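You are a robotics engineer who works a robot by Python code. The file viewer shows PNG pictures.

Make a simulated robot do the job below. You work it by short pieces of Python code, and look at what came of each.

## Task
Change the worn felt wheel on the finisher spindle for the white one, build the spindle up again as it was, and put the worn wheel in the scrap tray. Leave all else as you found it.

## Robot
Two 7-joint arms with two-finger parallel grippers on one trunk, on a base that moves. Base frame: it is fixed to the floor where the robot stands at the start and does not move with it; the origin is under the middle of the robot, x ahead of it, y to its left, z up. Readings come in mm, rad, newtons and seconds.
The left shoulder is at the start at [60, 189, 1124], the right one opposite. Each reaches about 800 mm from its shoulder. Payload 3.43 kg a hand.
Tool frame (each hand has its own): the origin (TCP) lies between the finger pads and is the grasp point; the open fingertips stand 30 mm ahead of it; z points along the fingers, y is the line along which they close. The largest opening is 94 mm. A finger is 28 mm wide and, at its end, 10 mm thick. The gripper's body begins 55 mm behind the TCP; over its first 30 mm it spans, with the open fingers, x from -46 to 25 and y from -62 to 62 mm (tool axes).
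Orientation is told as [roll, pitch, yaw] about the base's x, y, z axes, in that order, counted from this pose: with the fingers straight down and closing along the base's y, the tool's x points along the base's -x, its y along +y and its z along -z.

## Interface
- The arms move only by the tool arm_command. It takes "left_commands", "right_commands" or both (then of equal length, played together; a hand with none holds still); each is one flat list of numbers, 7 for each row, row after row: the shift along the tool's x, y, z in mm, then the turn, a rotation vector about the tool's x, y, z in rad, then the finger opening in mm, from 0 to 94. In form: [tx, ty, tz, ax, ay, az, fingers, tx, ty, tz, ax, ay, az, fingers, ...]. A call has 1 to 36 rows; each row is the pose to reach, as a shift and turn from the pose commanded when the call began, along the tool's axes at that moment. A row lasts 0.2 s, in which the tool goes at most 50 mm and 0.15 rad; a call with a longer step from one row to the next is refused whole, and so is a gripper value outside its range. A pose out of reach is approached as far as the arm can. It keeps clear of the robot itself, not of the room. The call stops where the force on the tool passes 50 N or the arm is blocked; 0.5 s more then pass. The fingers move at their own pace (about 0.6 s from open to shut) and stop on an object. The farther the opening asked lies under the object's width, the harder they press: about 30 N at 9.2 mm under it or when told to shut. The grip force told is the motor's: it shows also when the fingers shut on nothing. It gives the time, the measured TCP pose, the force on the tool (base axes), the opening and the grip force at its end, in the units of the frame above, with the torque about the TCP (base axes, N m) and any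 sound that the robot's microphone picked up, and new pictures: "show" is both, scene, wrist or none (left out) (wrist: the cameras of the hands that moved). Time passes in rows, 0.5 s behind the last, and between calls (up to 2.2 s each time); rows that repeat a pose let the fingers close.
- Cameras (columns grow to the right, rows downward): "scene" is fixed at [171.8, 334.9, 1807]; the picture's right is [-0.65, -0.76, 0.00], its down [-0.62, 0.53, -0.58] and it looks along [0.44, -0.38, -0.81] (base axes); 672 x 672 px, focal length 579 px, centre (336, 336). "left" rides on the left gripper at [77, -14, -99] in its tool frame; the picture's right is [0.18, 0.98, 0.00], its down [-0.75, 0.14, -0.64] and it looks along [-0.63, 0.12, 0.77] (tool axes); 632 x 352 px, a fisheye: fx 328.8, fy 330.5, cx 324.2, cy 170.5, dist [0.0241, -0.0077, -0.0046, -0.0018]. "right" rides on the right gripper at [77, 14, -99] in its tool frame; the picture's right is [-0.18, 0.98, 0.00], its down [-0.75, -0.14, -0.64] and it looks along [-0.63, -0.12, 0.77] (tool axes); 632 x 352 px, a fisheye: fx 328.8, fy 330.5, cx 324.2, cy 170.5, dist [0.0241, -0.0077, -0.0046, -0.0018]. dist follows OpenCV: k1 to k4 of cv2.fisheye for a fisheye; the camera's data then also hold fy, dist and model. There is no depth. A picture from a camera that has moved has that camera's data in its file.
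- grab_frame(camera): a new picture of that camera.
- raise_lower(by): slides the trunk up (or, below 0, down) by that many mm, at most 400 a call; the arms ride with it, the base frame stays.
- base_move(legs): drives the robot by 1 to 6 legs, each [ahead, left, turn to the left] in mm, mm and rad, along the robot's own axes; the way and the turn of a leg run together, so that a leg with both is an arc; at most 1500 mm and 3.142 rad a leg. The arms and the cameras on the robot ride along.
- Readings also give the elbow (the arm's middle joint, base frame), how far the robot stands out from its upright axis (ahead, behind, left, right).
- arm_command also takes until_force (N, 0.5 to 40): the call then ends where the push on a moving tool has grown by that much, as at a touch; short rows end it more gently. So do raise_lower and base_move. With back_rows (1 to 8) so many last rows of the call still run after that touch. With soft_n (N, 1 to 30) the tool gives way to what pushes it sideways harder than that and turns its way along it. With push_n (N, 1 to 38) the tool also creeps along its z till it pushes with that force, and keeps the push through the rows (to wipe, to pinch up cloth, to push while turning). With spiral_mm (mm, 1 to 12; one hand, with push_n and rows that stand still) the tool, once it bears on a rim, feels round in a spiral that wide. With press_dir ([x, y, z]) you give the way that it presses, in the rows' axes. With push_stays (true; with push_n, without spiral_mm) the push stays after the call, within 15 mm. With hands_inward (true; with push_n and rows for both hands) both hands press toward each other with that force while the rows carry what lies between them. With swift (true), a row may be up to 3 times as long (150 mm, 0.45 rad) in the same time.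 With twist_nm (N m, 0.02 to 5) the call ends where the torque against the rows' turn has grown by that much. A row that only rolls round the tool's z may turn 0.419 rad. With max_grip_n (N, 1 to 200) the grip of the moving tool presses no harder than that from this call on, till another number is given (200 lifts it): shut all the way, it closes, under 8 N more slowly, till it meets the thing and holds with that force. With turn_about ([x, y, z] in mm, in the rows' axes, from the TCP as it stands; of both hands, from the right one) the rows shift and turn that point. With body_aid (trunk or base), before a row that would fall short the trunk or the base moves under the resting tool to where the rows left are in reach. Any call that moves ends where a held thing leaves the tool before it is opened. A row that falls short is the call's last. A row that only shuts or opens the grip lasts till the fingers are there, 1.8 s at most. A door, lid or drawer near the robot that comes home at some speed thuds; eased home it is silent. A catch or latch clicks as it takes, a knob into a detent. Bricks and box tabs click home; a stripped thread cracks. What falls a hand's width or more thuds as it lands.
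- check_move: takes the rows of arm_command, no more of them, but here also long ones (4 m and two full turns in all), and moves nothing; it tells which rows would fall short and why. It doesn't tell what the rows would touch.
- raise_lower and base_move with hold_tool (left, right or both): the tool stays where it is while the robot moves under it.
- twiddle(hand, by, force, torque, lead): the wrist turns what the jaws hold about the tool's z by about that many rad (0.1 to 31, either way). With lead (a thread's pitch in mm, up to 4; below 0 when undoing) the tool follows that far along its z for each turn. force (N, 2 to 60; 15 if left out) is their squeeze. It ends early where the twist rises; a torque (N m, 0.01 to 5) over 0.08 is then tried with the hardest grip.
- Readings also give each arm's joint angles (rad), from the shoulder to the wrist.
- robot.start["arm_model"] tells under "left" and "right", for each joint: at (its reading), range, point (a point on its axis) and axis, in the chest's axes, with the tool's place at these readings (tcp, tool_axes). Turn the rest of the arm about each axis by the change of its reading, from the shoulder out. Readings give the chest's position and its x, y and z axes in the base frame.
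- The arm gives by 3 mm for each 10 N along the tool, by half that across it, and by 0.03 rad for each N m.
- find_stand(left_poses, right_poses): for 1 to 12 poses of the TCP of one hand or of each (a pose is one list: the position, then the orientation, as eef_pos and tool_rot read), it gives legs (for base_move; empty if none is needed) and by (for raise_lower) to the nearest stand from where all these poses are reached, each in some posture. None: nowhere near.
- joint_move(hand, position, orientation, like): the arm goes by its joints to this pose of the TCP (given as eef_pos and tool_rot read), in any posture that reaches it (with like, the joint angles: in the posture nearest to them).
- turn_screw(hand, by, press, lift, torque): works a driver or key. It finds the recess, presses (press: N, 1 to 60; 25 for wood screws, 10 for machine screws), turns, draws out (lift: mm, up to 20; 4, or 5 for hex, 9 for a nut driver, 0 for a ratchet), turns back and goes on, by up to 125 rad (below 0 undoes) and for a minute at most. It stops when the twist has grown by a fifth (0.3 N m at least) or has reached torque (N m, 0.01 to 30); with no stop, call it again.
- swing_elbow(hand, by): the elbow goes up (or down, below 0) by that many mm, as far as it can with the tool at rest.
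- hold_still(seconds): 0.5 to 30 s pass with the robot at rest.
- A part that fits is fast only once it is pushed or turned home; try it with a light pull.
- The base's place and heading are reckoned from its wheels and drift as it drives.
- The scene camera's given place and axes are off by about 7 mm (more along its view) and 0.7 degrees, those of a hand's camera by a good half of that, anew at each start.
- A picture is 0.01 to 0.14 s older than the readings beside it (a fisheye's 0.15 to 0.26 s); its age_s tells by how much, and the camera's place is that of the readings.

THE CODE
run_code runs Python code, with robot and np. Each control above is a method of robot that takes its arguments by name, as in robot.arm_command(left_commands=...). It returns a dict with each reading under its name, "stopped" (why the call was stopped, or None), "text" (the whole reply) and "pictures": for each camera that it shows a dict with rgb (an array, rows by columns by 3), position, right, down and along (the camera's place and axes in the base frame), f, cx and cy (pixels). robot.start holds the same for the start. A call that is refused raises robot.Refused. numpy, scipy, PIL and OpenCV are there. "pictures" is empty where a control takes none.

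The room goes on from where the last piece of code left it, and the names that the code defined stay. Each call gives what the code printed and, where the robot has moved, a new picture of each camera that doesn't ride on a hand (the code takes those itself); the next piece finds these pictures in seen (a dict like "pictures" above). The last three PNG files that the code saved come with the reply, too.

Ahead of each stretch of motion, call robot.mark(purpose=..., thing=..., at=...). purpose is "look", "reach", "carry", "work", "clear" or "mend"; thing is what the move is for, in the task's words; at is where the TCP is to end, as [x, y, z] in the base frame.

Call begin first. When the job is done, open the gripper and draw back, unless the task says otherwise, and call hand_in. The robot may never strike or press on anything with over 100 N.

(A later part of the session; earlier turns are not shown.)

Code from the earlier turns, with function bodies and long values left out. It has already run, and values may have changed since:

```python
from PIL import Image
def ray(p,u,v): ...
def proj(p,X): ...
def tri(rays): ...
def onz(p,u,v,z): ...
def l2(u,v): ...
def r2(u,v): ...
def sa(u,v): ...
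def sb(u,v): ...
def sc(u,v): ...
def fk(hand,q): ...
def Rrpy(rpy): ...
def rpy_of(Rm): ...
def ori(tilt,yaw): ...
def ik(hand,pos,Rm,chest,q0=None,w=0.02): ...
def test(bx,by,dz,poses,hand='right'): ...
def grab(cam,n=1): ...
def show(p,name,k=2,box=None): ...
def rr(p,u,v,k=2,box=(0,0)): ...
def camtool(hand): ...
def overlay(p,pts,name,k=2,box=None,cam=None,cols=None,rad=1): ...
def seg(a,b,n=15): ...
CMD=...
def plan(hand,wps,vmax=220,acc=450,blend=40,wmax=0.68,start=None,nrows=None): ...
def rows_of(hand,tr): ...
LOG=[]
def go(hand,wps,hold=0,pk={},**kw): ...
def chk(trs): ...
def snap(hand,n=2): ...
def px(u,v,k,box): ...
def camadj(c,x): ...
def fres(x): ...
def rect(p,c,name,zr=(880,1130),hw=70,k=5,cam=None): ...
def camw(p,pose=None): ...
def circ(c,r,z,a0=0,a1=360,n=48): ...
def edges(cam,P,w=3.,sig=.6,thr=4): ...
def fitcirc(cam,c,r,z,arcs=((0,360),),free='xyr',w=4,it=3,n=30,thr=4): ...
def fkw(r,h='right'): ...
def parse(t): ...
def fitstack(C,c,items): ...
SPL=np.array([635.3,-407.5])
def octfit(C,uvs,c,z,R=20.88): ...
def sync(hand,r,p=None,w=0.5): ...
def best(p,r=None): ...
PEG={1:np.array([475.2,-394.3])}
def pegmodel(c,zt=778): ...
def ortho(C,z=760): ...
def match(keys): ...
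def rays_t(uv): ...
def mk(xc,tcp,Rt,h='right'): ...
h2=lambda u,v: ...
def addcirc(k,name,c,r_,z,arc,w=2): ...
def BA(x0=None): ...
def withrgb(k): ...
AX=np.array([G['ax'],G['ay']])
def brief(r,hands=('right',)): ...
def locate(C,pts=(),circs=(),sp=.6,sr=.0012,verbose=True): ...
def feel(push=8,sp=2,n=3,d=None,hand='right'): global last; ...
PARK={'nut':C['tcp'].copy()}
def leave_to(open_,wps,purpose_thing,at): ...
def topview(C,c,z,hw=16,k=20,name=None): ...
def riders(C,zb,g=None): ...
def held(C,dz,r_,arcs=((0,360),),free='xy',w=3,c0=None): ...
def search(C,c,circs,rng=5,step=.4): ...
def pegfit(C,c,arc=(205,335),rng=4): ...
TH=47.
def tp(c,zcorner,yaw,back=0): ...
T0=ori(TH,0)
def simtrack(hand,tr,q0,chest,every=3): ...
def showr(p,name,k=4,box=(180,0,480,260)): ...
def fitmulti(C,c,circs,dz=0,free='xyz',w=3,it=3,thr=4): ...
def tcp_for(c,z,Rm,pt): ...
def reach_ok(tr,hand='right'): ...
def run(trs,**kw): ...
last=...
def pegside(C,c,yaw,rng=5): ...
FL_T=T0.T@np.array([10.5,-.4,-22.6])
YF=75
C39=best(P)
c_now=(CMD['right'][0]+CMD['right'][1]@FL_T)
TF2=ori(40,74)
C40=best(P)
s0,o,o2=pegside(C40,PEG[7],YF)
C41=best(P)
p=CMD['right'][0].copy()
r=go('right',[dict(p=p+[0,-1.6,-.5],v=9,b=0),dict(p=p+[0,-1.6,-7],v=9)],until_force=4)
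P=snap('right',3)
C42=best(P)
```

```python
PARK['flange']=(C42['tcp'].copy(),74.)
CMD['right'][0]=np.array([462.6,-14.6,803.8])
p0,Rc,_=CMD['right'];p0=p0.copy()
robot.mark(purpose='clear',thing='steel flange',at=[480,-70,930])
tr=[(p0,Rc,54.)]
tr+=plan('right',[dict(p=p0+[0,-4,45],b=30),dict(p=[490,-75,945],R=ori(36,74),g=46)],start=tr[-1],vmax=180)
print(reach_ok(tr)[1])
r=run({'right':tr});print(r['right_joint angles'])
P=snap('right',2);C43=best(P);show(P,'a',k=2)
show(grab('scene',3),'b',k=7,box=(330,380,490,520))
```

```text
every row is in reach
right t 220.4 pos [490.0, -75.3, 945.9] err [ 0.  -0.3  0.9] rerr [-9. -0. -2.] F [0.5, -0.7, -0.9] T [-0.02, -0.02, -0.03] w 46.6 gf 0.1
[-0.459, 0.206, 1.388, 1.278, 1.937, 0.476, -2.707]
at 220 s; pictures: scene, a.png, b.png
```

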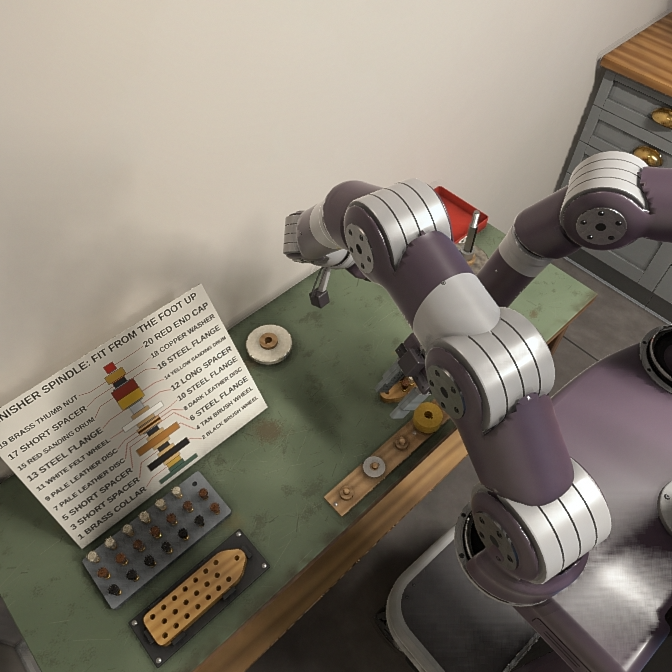

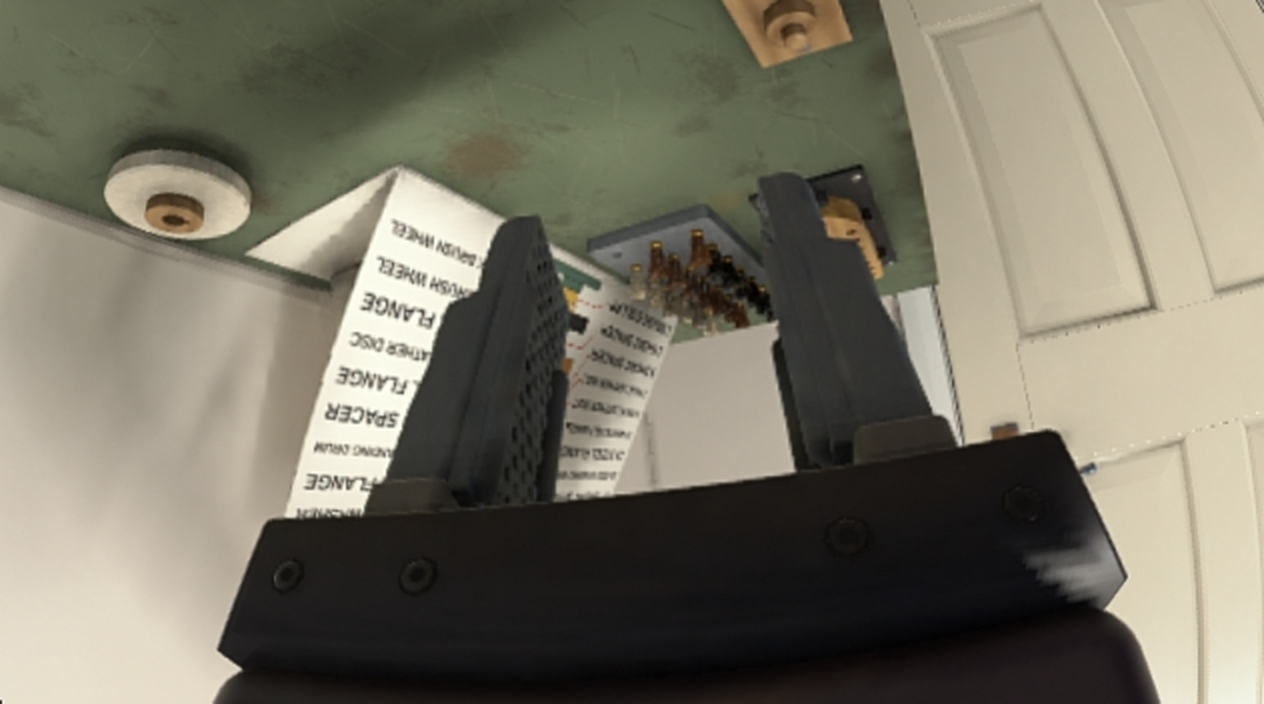

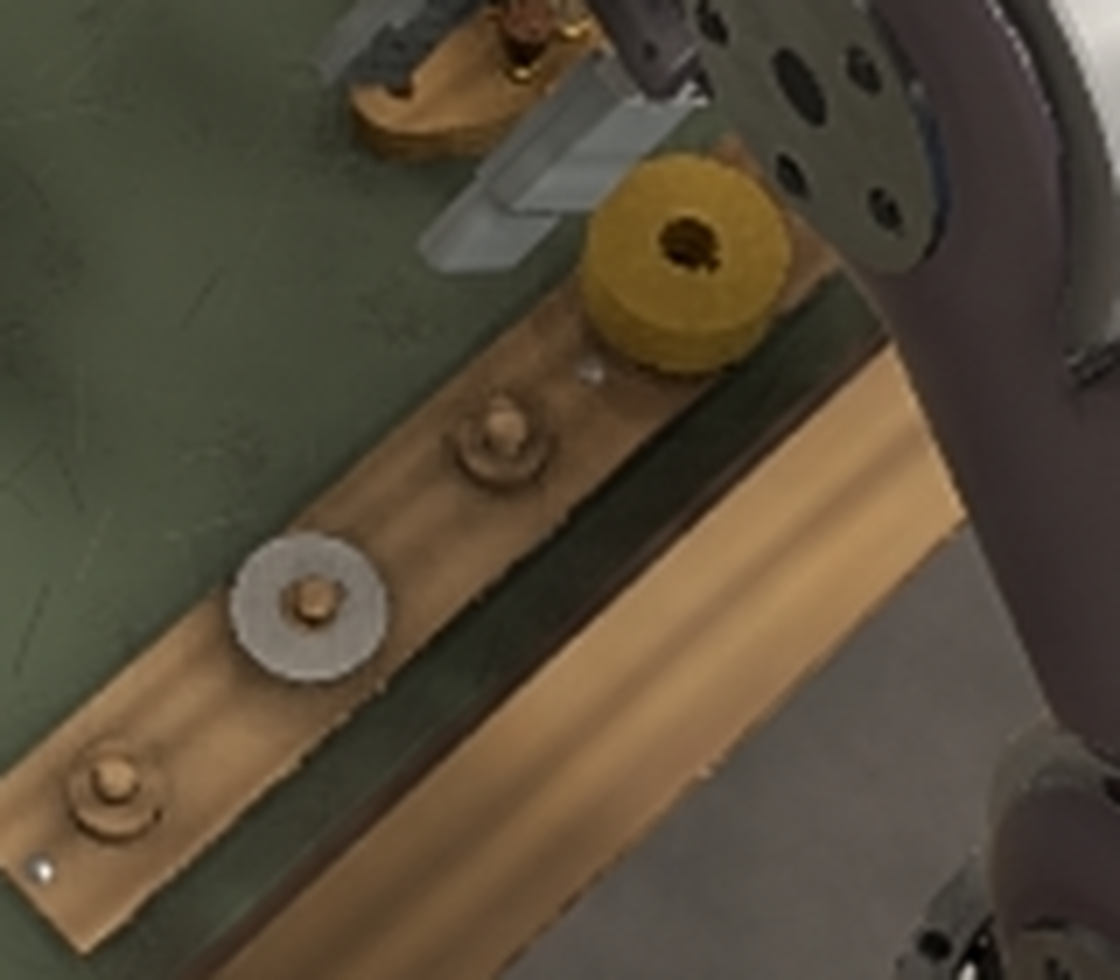

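```python
q0=np.array(last['right_joint angles']);ch=np.array(last['chest position'])
goal=tp(AX,970,0,80)
q1,ep,er=ik('right',goal,T0,ch,[.3,.4,1.0,1.8,-.3,-.9,0],w=0.001);print(goal,q1,ep,er)
ok=True
for s_ in np.linspace(0,1,11):
    p_,Rm,pts=fk('right',q0+(q1-q0)*s_);tip=p_+ch+Rm[:,2]*30;print(round(s_,1),np.round(p_+ch),'cam',np.round(p_+ch+Rm@[77,14,-99]),'tip-axis',round(np.linalg.norm(tip[:2]-AX)))
    if tip[2]<850 or (np.linalg.norm(tip[:2]-AX)<55): ok=False
print(ok)
if ok:
    robot.mark(purpose='reach',thing='long spacer',at=goal.tolist())
    try:
        r=robot.joint_move(hand='right',position=goal.tolist(),orientation=rpy_of(T0).tolist(),like=q1.tolist())
        last=r;LOG.append(r['text']);CMD['right']=[goal.copy(),T0.copy(),46.];brief(r);print(r['right_joint angles'])
        P=snap('right',2);C44=best(P);show(P,'b',k=2)
    except robot.Refused as e: print(e)
```

```text
[ 542.51 -408.13 1000.7 ] [ 0.41  0.24  1.05  1.9  -0.39 -0.87 -0.03] 1.4495184755543832e-07 3.0002492461975322e-09
0.0 [489. -76. 947.] cam [ 443. -187.  982.] tip-axis 376
0.1 [ 486. -133.  929.] cam [ 431. -231.  987.] tip-axis 322
0.2 [ 485. -191.  919.] cam [ 422. -270.  994.] tip-axis 267
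0.3 [ 487. -247.  916.] cam [ 415. -306. 1001.] tip-axis 217
0.4 [ 493. -298.  919.] cam [ 410. -336. 1006.] tip-axis 174
0.5 [ 502. -341.  927.] cam [ 408. -362. 1008.] tip-axis 140
0.6 [ 512. -375.  937.] cam [ 408. -382. 1008.] tip-axis 115
0.7 [ 523. -399.  950.] cam [ 410. -397. 1006.] tip-axis 97
0.8 [ 533. -412.  965.] cam [ 413. -404. 1004.] tip-axis 85
0.9 [ 540. -415.  982.] cam [ 417. -403. 1005.] tip-axis 75
1.0 [ 543. -408. 1001.] cam [ 418. -394. 1012.] tip-axis 69
True
right t 223.1 pos [542.5, -408.2, 1001.3] err [-0.01 -0.07  0.6 ] rerr [ 1. -1.  1.] F [0.1, -0.3, -0.8] T [0.03, 0.03, -0.04] w 46.6 gf 0.1
[0.407, -0.215, 1.618, 1.527, -0.515, -0.634, 0.143]
at 223 s; pictures: scene, b.png
```

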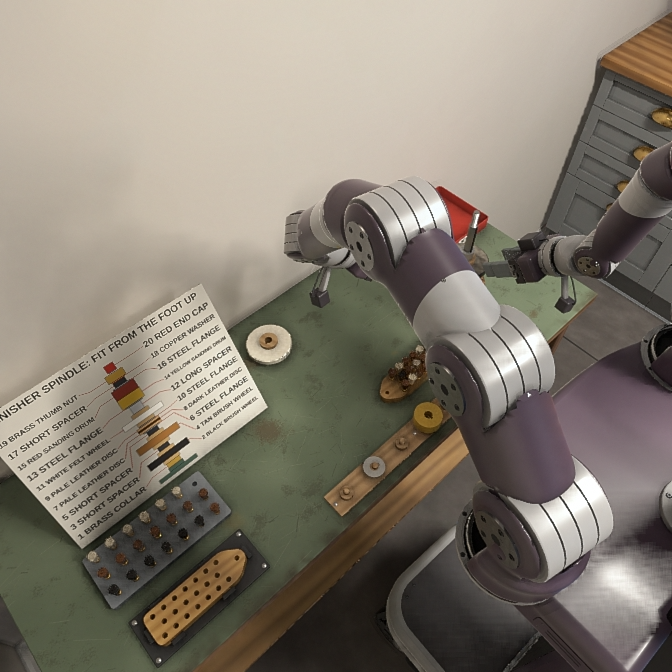

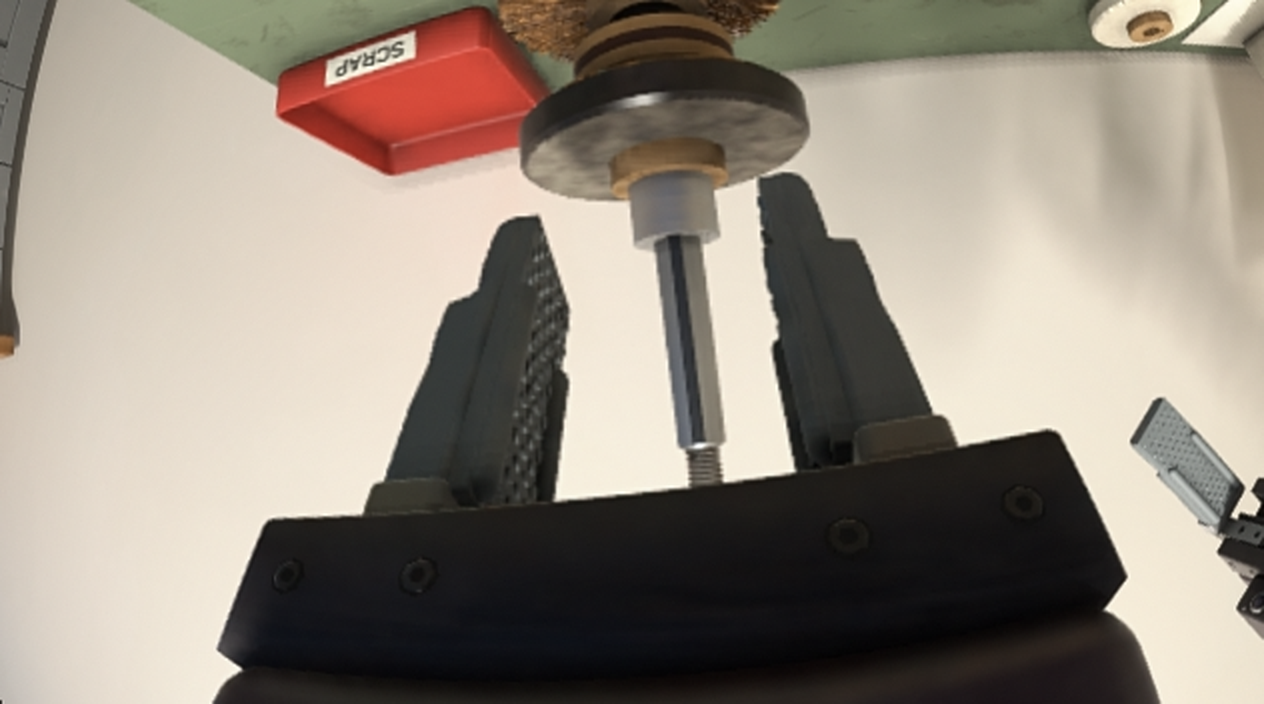

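```python
g=tp(AX,945.7,0)
robot.mark(purpose='reach',thing='long spacer',at=g.tolist())
r=go('right',[dict(p=g+[-25,0,6],b=20,g=43),dict(p=g,g=41,v=90)],pk=dict(vmax=150))
PL=snap('left');P=snap('right',3);C45=best(P)
o=fitmulti(C45,AX,[(14,962.6,(-80,-40)),(14,962.6,(40,80)),(14,942.6,(120,240)),(50,932.7,(-70,-25)),(50,932.7,(25,60)),(20.3,933.7,(110,240))],w=3);print(o[:2],o[0][:2]-C45['tcp'][:2],C45['tcp'],r['right_joint angles'])
_=rect(PL,SPL,'b',zr=(900,1080),k=5,hw=70);overlay(C45,o[2],'a',k=5,box=(205,0,445,160))
```

```text
right t 224.7 pos [624.3, -409.2, 978.5] err [ 1.79 -1.07  2.1 ] rerr [3. 2. 2.] F [-0.3, 0.0, 0.8] T [0.03, 0.0, -0.02] w 41.0 gf 0.1
(array([ 633.16, -410.55,   -0.06]), 0.4) [ 9.35 -1.65] [ 623.82 -408.9   978.09] [0.297, 0.209, 1.375, 1.288, -0.419, -0.565, 0.154]
at 225 s; pictures: scene, b.png, a.png
```

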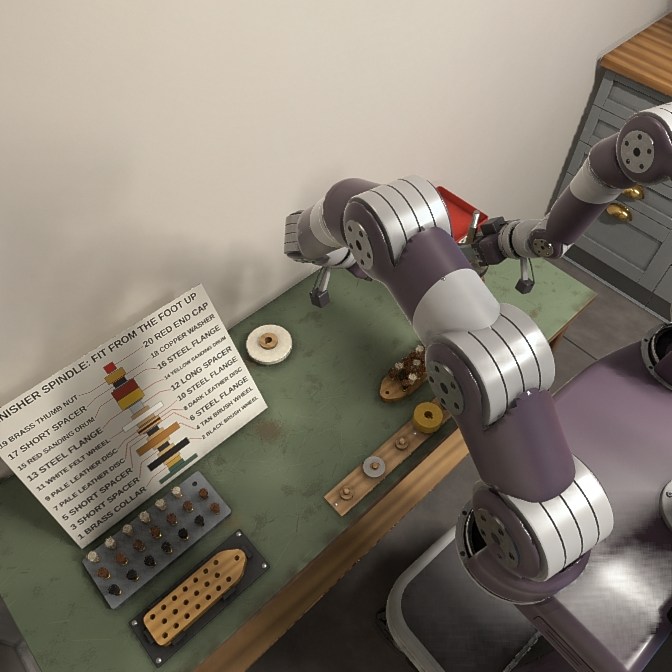

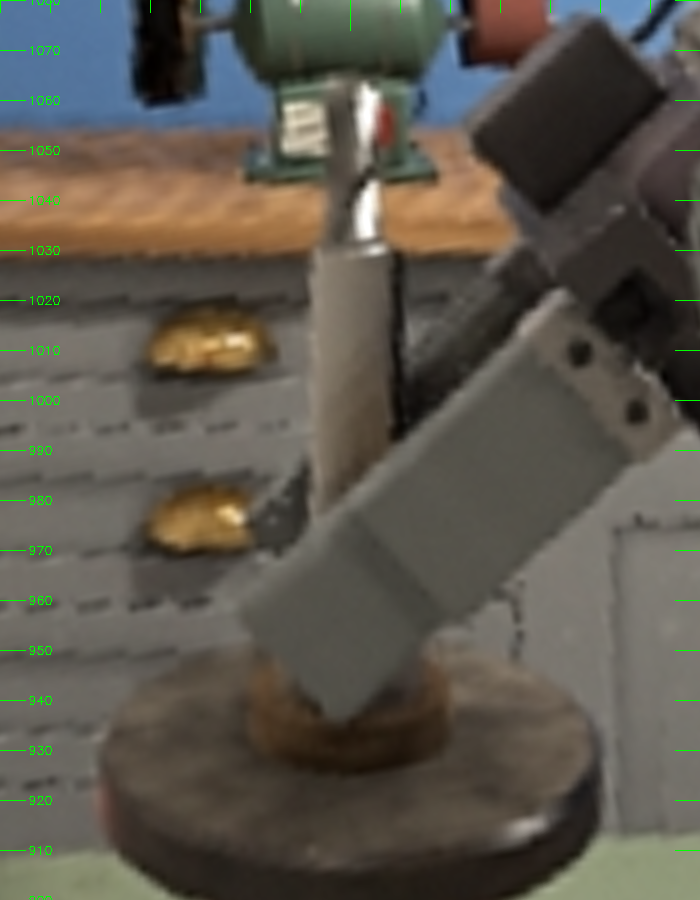

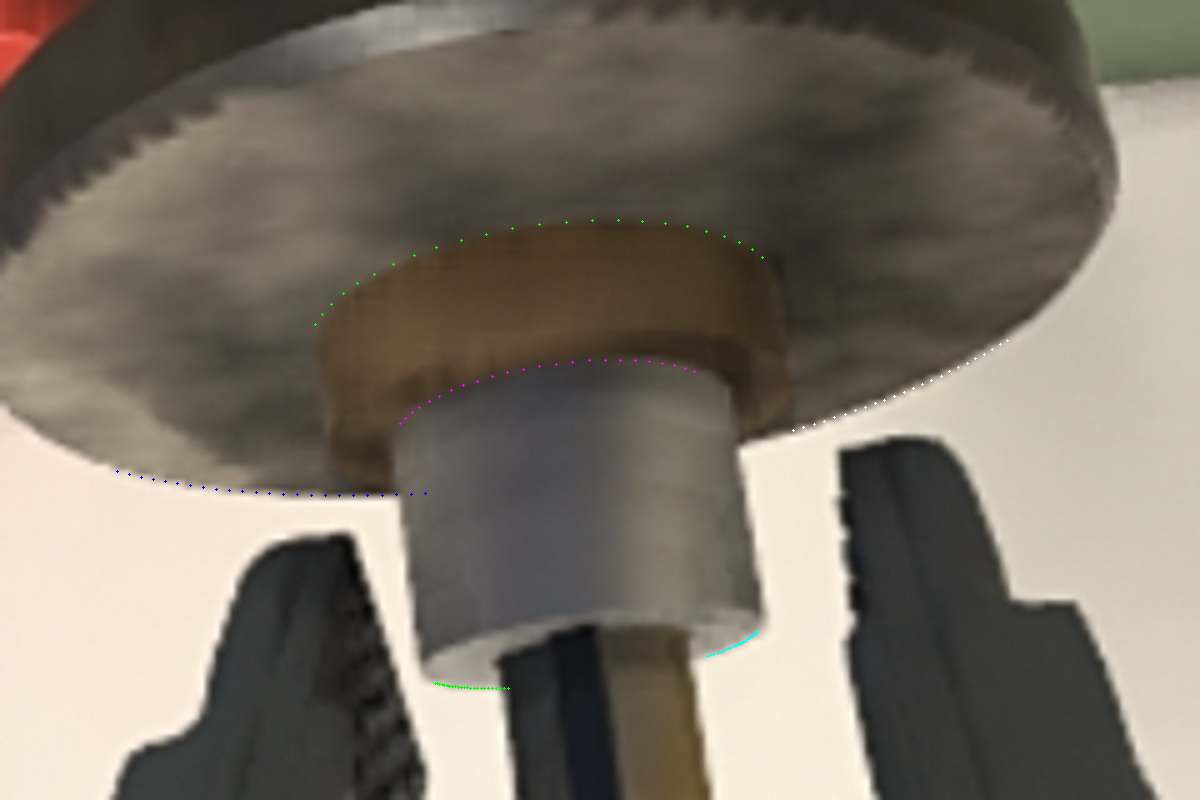

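```python
p=CMD['right'][0]+[-.3,-1.5,-.6]
r=run({'right':[(p,T0,35.),(p,T0,19.)]})
P=snap('right',3);C46=best(P);PL=snap('left');c0=rect(PL,SPL,None,zr=(900,1130),k=4,hw=60)
o=fitmulti(C46,AX+[0,-2],[(14,962.6,(-80,-40)),(14,962.6,(40,80)),(14,942.6,(120,240)),(20.3,933.7,(110,240))],w=4,free='yz');print(o[:2],o[0][:2]-C46['tcp'][:2],C46['tcp'])
if 26<r['right_gripper_width']<29.5 and np.linalg.norm(r['right_contact_force'])<6:
    robot.mark(purpose='carry',thing='long spacer',at=(p+[0,0,133]).tolist())
    tr=plan('right',[dict(p=p+[0,0,133],v=65)],acc=200);ok,t=reach_ok(tr);print(t)
    if ok:
        r=run({'right':tr})
        PL=snap('left');P=snap('right',3);C47=best(P);print(r['right_joint angles'])
        c1=rect(PL,SPL,None,zr=(900,1130),k=4,hw=60);Image.fromarray(np.hstack([c0,c1])).save('b.png');show(P,'a',k=5,box=(220,0,440,180))
```

```text
right t 225.4 pos [623.7, -410.1, 977.3] err [ 1.49 -0.47  1.5 ] rerr [-1. -2.  2.] F [0.0, -1.1, 0.0] T [-0.04, -0.02, -0.03] w 27.7 gf 25.2
(array([ 633.9 , -409.94,   -0.54]), 0.4) [10.6  -0.81] [ 623.3  -409.13  977.  ]
every row is in reach
right t 228.9 pos [621.4, -409.1, 1111.5] err [-0.81  0.53  2.7 ] rerr [-1. -2.  4.] F [-0.4, 0.6, -0.7] T [-0.03, 0.01, -0.02] w 27.7 gf 25.3
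[0.302, -0.12, 1.094, 1.658, -0.663, -0.363, 0.419]
at 229 s; pictures: scene, b.png, a.png
```

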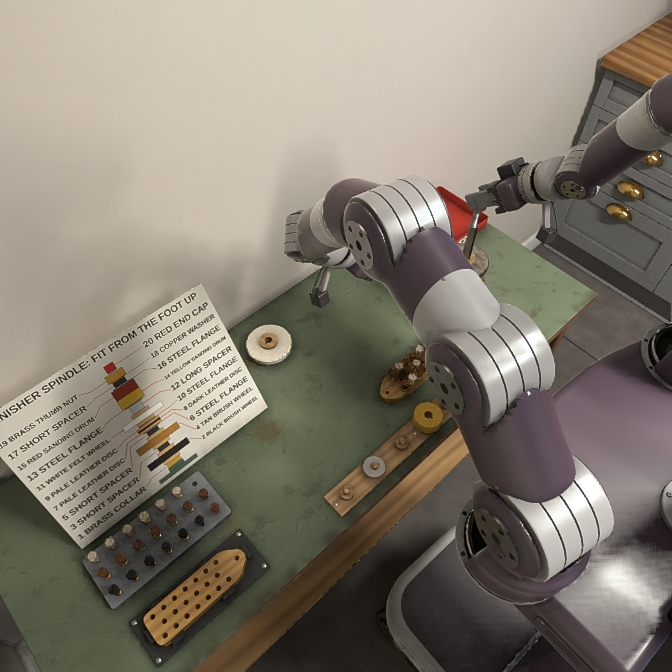

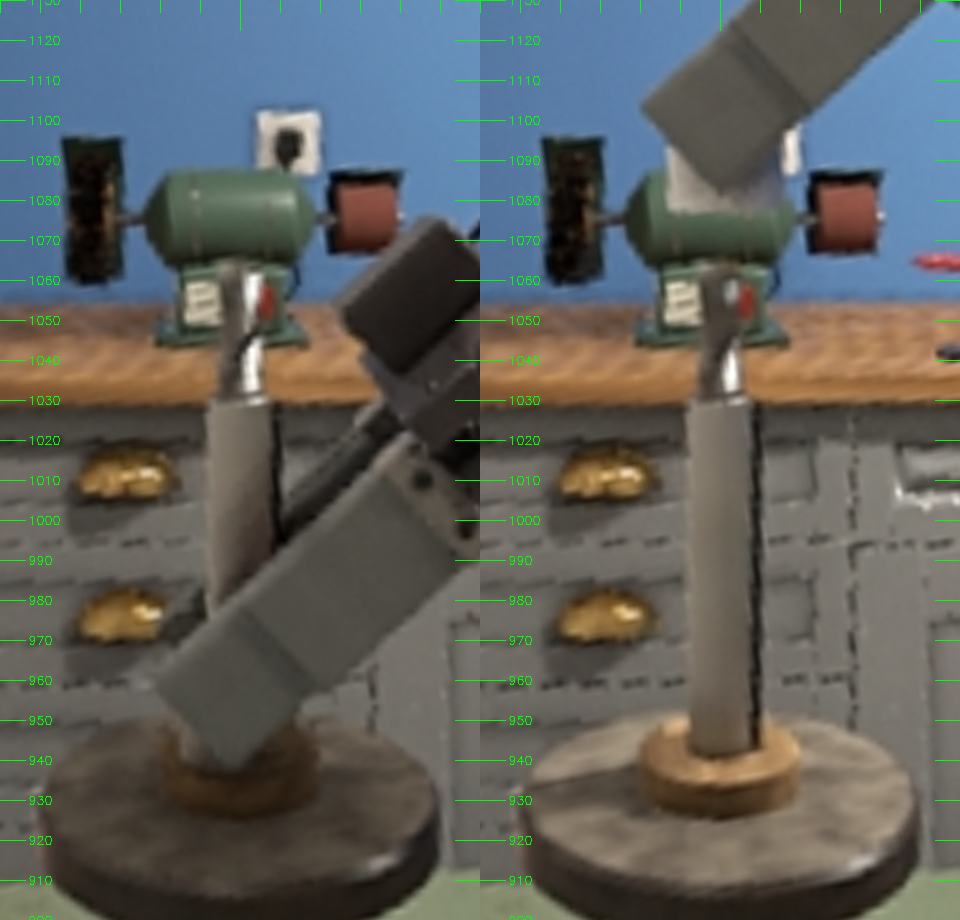

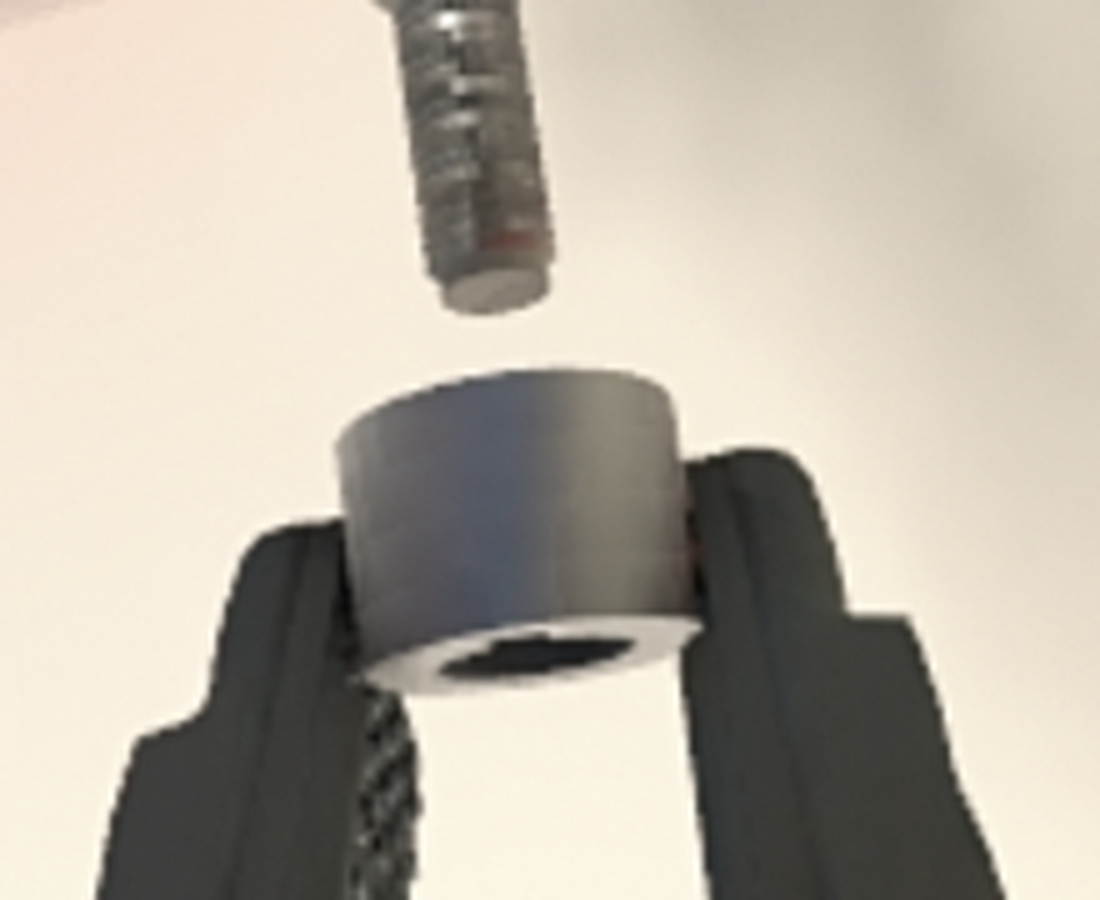

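```python
LS_B=T0.T@np.array([10.9,-.3,-34.5])
YL=35;TL=ori(TH,YL);PEG[6]=np.array([467.1,-80.7])
robot.mark(purpose='carry',thing='long spacer',at=tcp_for(PEG[6],775.2,TL,LS_B).tolist())
h=tcp_for(PEG[6],792,TL,LS_B)
tr=plan('right',[dict(p=[525,-335,1090],R=ori(TH,12),b=70),dict(p=h+[0,0,70],R=TL,b=60),dict(p=h)],vmax=200,acc=350)
ok,t=reach_ok(tr+[(h-[0,0,20],TL,19.)]);print(t);simtrack('right',tr,last['right_joint angles'],np.array(last['chest position']),every=4)
if ok:
    r=run({'right':tr});print(r['right_joint angles'])
    P=snap('right',3);C48=best(P);lb=C48['tcp']+C48['Rt']@LS_B;print(C48['tcp'],lb)
    s0,o,o2=pegside(C48,PEG[6],YL);print(s0,o[:2],o2[:2])
    overlay(C48,o2[2]+[circ(lb,14,lb[2])],'a',k=7,box=(260,10,400,150))
```

```text
every row is in reach
0 [ 0.3  -0.13  1.11  1.66 -0.65 -0.37  0.4 ] 0.0 0.0
4 [ 0.17 -0.28  1.21  2.   -0.49 -0.63  0.14] 0.0 0.0
8 [-0.34 -0.08  1.51  1.75 -0.08 -0.86 -0.  ] 0.0 0.0
12 [-0.77  0.45  1.56  1.23  0.14 -0.92  0.02] 0.0 0.0
15 [-0.8   0.76  1.51  1.    0.17 -0.95  0.03] 0.0 0.0
right t 233.3 pos [459.9, -86.9, 825.4] err [ 1.9  -0.19 -1.1 ] rerr [-2.  1.  1.] F [-0.2, -0.1, -0.6] T [0.0, 0.01, -0.01] w 27.7 gf 25.0
[-0.798, 0.901, 1.251, 1.227, 0.159, -1.054, 0.047]
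[458.74 -86.39 825.22] [467.81 -80.46 790.7 ]
(array([470.45, -81.7 ]), 1.94) (array([470.38, -81.69,   0.  ]), 0.44) (array([469.84, -81.96,   0.29]), 0.44)
at 233 s; pictures: scene, a.png
```

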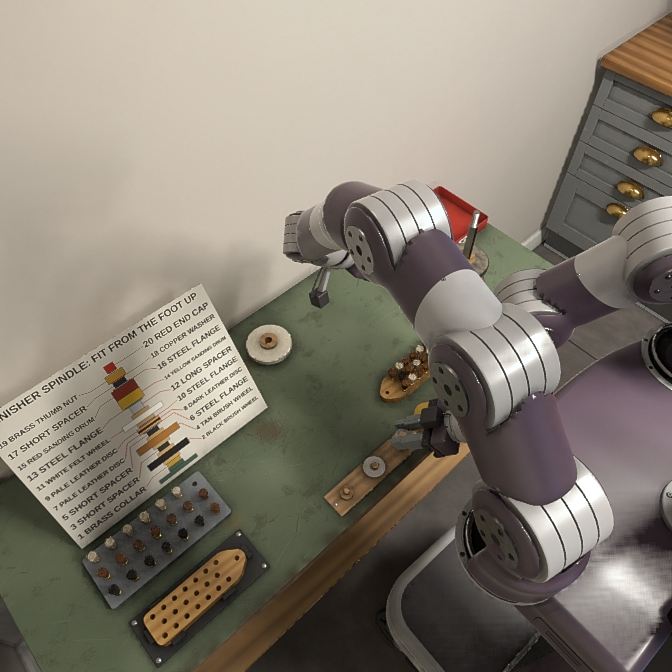

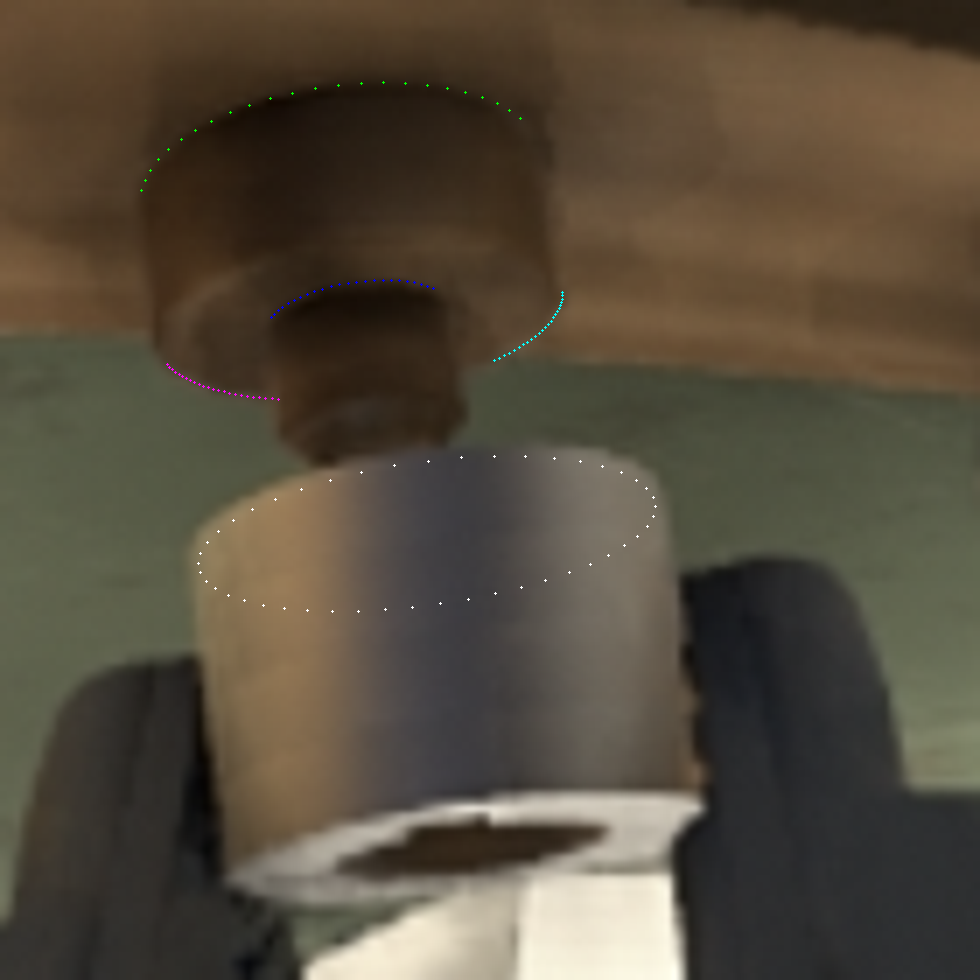

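```python
p=CMD['right'][0].copy();d=np.array([1.5,-1.8,0])
r=go('right',[dict(p=p+d+[0,0,-5],v=20,b=0),dict(p=p+d+[0,0,-13],v=20,b=0),dict(p=p+d+[0,0,-20],v=9)],until_force=3.5)
P=snap('right',3);C49=best(P);print(C49['tcp'],C49['tcp']+C49['Rt']@LS_B)
show(P,'a',k=6,box=(240,20,420,170))
```

```text
right t 235.3 pos [460.0, -88.8, 810.7] err [ 0.5  -0.29  0.  ] rerr [-3.  1. -2.] F [-0.5, -0.3, 0.2] T [-0.01, 0.01, 0.0] w 27.7 gf 25.5
  > stopped in row 8 (right hand): the force on the tool changed by as much as was asked; the commanded pose now lies on the row's line, as far along as the tool got
[458.35 -88.83 811.34] [467.46 -82.94 776.81]
at 235 s; pictures: scene, a.png
```

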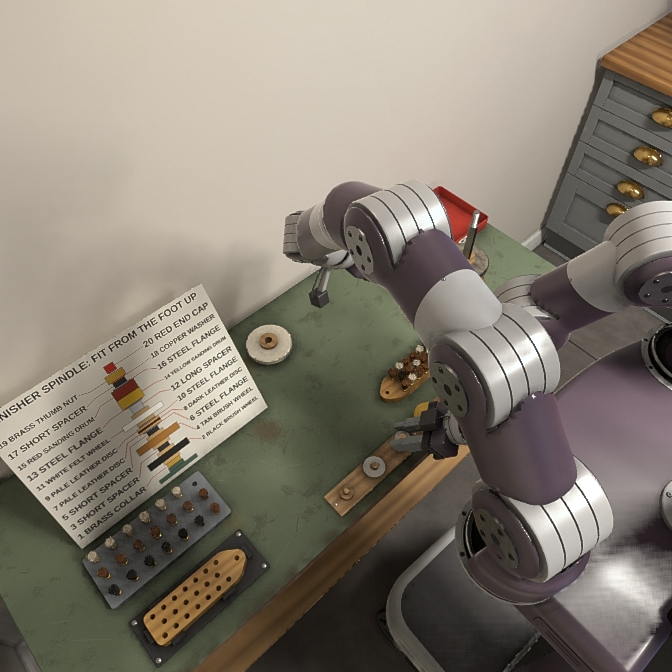

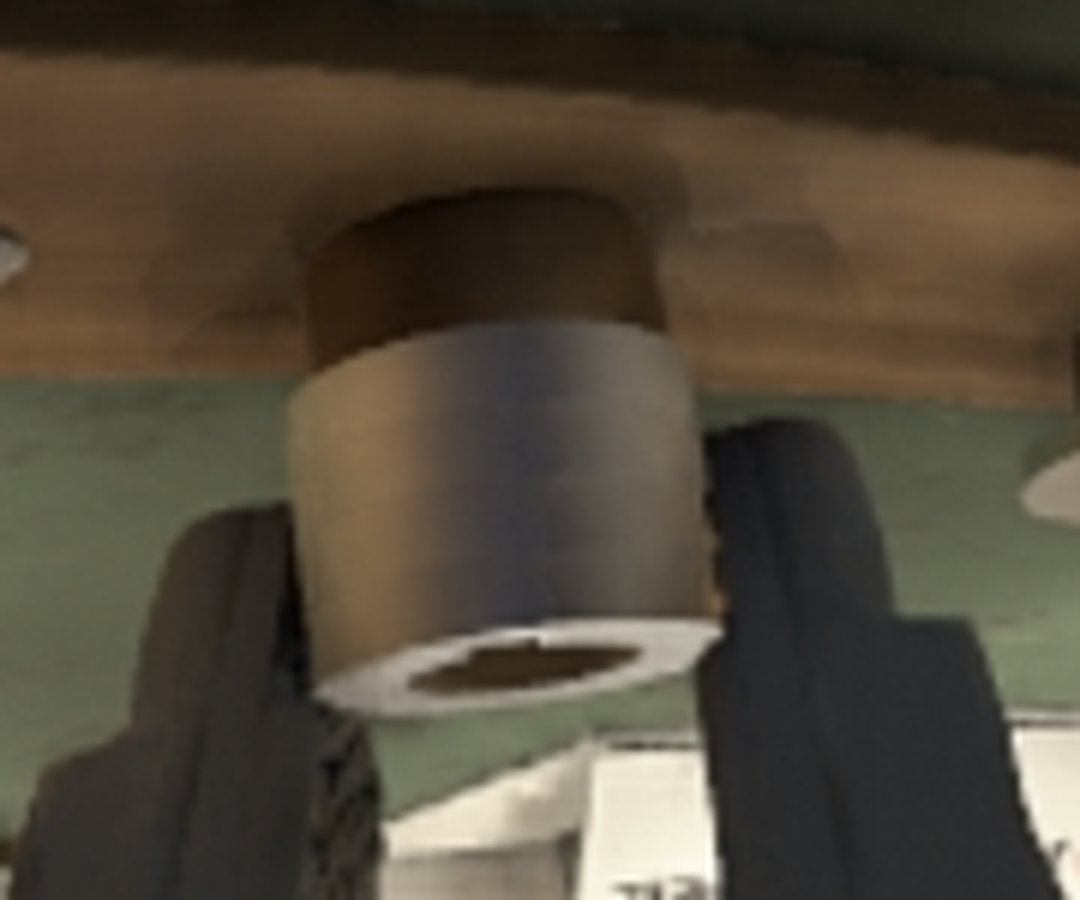

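```python
PARK['long']=(np.array([459.2,-88.7,810.9]),35.);LS_B=T0.T@np.array([10.9,-.3,-35.4])
p0,Rc,_=CMD['right'];p0=p0.copy()
g=tp(AX,938,0)
robot.mark(purpose='reach',thing='worn felt wheel',at=tp(AX,935,0).tolist())
tr=[(p0,Rc,40.)]
tr+=plan('right',[dict(p=p0+[-4,-3,60],b=45),dict(p=[510,-400,1000],R=T0,g=54,b=70),dict(p=g+[-30,0,8],b=20),dict(p=g,v=90)],start=tr[-1])
print([(np.round(a[0],0).tolist()) for a in tr]);ok,t=reach_ok(tr);print(t)
if ok:
    r=run({'right':tr});print(r['right_joint angles'])
    PL=snap('left');P=snap('right',3);C50=best(P)
    WH=[(50,932.7,(-70,-25)),(50,932.7,(25,60)),(20.3,933.7,(110,240)),(20.3,942.6,(-80,-40)),(20.3,942.6,(40,80)),(20.3,942.6,(120,240))]
    o=fitmulti(C50,AX,WH,w=5,it=4);print(o[:2],o[0][:2]-C50['tcp'][:2],C50['tcp'])
    _=rect(PL,SPL,'b',zr=(880,1080),k=5,hw=70);overlay(C50,o[2],'a',k=4,box=(175,0,475,170))
```

```text
[[459.0, -89.0, 811.0], [459.0, -89.0, 819.0], [458.0, -92.0, 843.0], [459.0, -112.0, 876.0], [466.0, -149.0, 895.0], [472.0, -187.0, 911.0], [479.0, -225.0, 927.0], [486.0, -264.0, 943.0], [493.0, -302.0, 959.0], [499.0, -340.0, 975.0], [512.0, -377.0, 988.0], [544.0, -403.0, 990.0], [578.0, -407.0, 981.0], [598.0, -408.0, 975.0], [615.0, -408.0, 971.0], [623.0, -408.0, 969.0]]
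every row is in reach
right t 239.9 pos [621.5, -408.5, 969.1] err [-1.01 -0.37  0.4 ] rerr [1. 1. 2.] F [0.1, 0.6, 0.5] T [-0.02, 0.02, -0.02] w 53.4 gf 0.1
[0.298, 0.463, 1.011, 1.571, -0.33, -0.73, 0.044]
(array([ 635.34, -408.69,   -1.61]), 0.37) [13.91 -1.15] [ 621.42 -407.54  969.53]
at 240 s; pictures: scene, b.png, a.png
```

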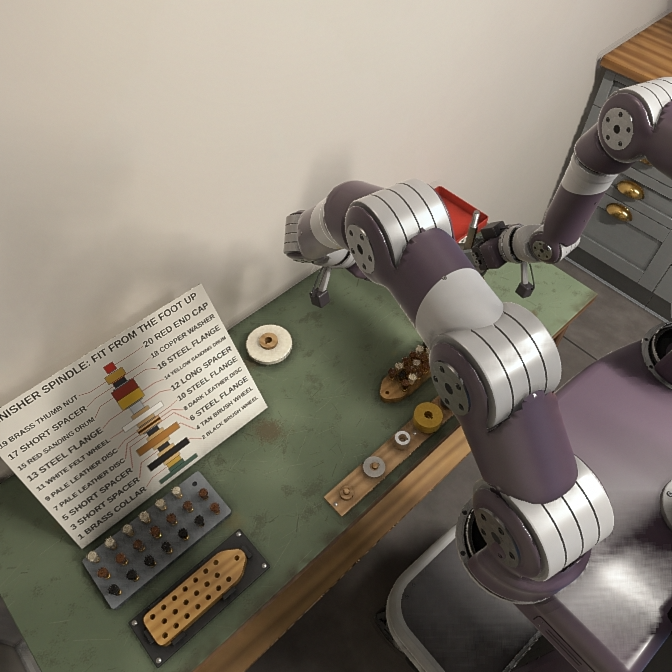

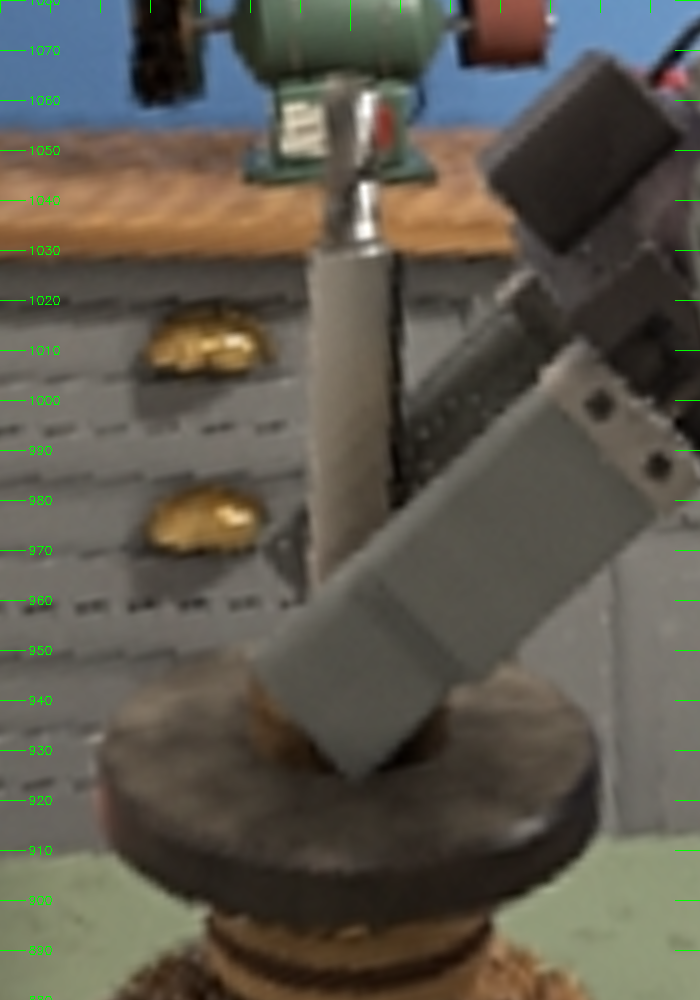

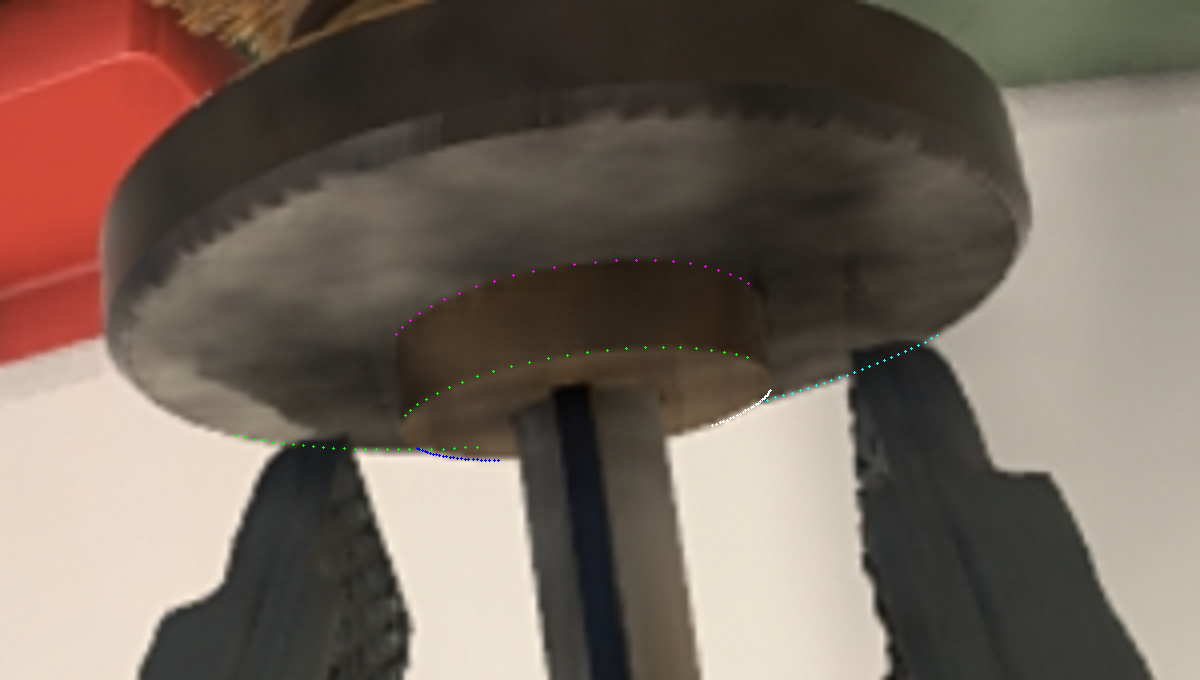

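```python
p=CMD['right'][0]+[2.4,-1.0,-5.0]
r=run({'right':[((p+CMD['right'][0])/2,T0,52.),(p,T0,48.),(p,T0,28.)]})
P=snap('right',3);C51=best(P);PL=snap('left');c0=rect(PL,SPL,None,zr=(880,1140),k=4,hw=70)
WH2=[(50,932.7,(-70,-35)),(50,932.7,(25,50)),(20.3,933.7,(110,240)),(20.3,942.6,(-75,-40)),(20.3,942.6,(40,70)),(20.3,942.6,(120,240))]
o=fitmulti(C51,AX+[1,0],WH2,dz=-1.5,w=4,it=4);print(o[:2],o[0][:2]-C51['tcp'][:2],C51['tcp'])
overlay(C51,o[2],'c',k=4,box=(175,0,475,170))
if 38<r['right_gripper_width']<42 and np.linalg.norm(r['right_contact_force'])<7:
    robot.mark(purpose='carry',thing='worn felt wheel',at=(p+[0,0,168]).tolist())
    tr=plan('right',[dict(p=p+[0,0,15],v=30,b=0),dict(p=p+[0,0,168],v=65)],acc=200);ok,t=reach_ok(tr);print(t)
    if ok:
        r=run({'right':tr})
        PL=snap('left');P=snap('right',3);C52=best(P);print(r['right_joint angles'])
        c1=rect(PL,SPL,None,zr=(880,1140),k=4,hw=70);Image.fromarray(np.hstack([c0,c1])).save('b.png');show(P,'a',k=4,box=(175,0,475,170))
```

```text
right t 241.1 pos [623.7, -408.7, 964.0] err [-1.21  0.43  0.3 ] rerr [3. 1. 3.] F [0.0, -0.8, 0.6] T [0.01, 0.0, 0.0] w 38.5 gf 29.7
(array([ 635.7 , -409.05,   -1.72]), 0.4) [12.33 -0.34] [ 623.37 -408.71  963.99]
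every row is in reach
right t 244.6 pos [625.5, -410.0, 1131.1] err [ 0.59 -0.87 -0.6 ] rerr [3. 4. 3.] F [0.2, 0.1, -0.9] T [0.01, -0.01, 0.02] w 38.5 gf 29.6
[0.298, 0.065, 0.723, 1.894, -0.593, -0.398, 0.351]
at 245 s; pictures: scene, c.png, b.png, a.png
```

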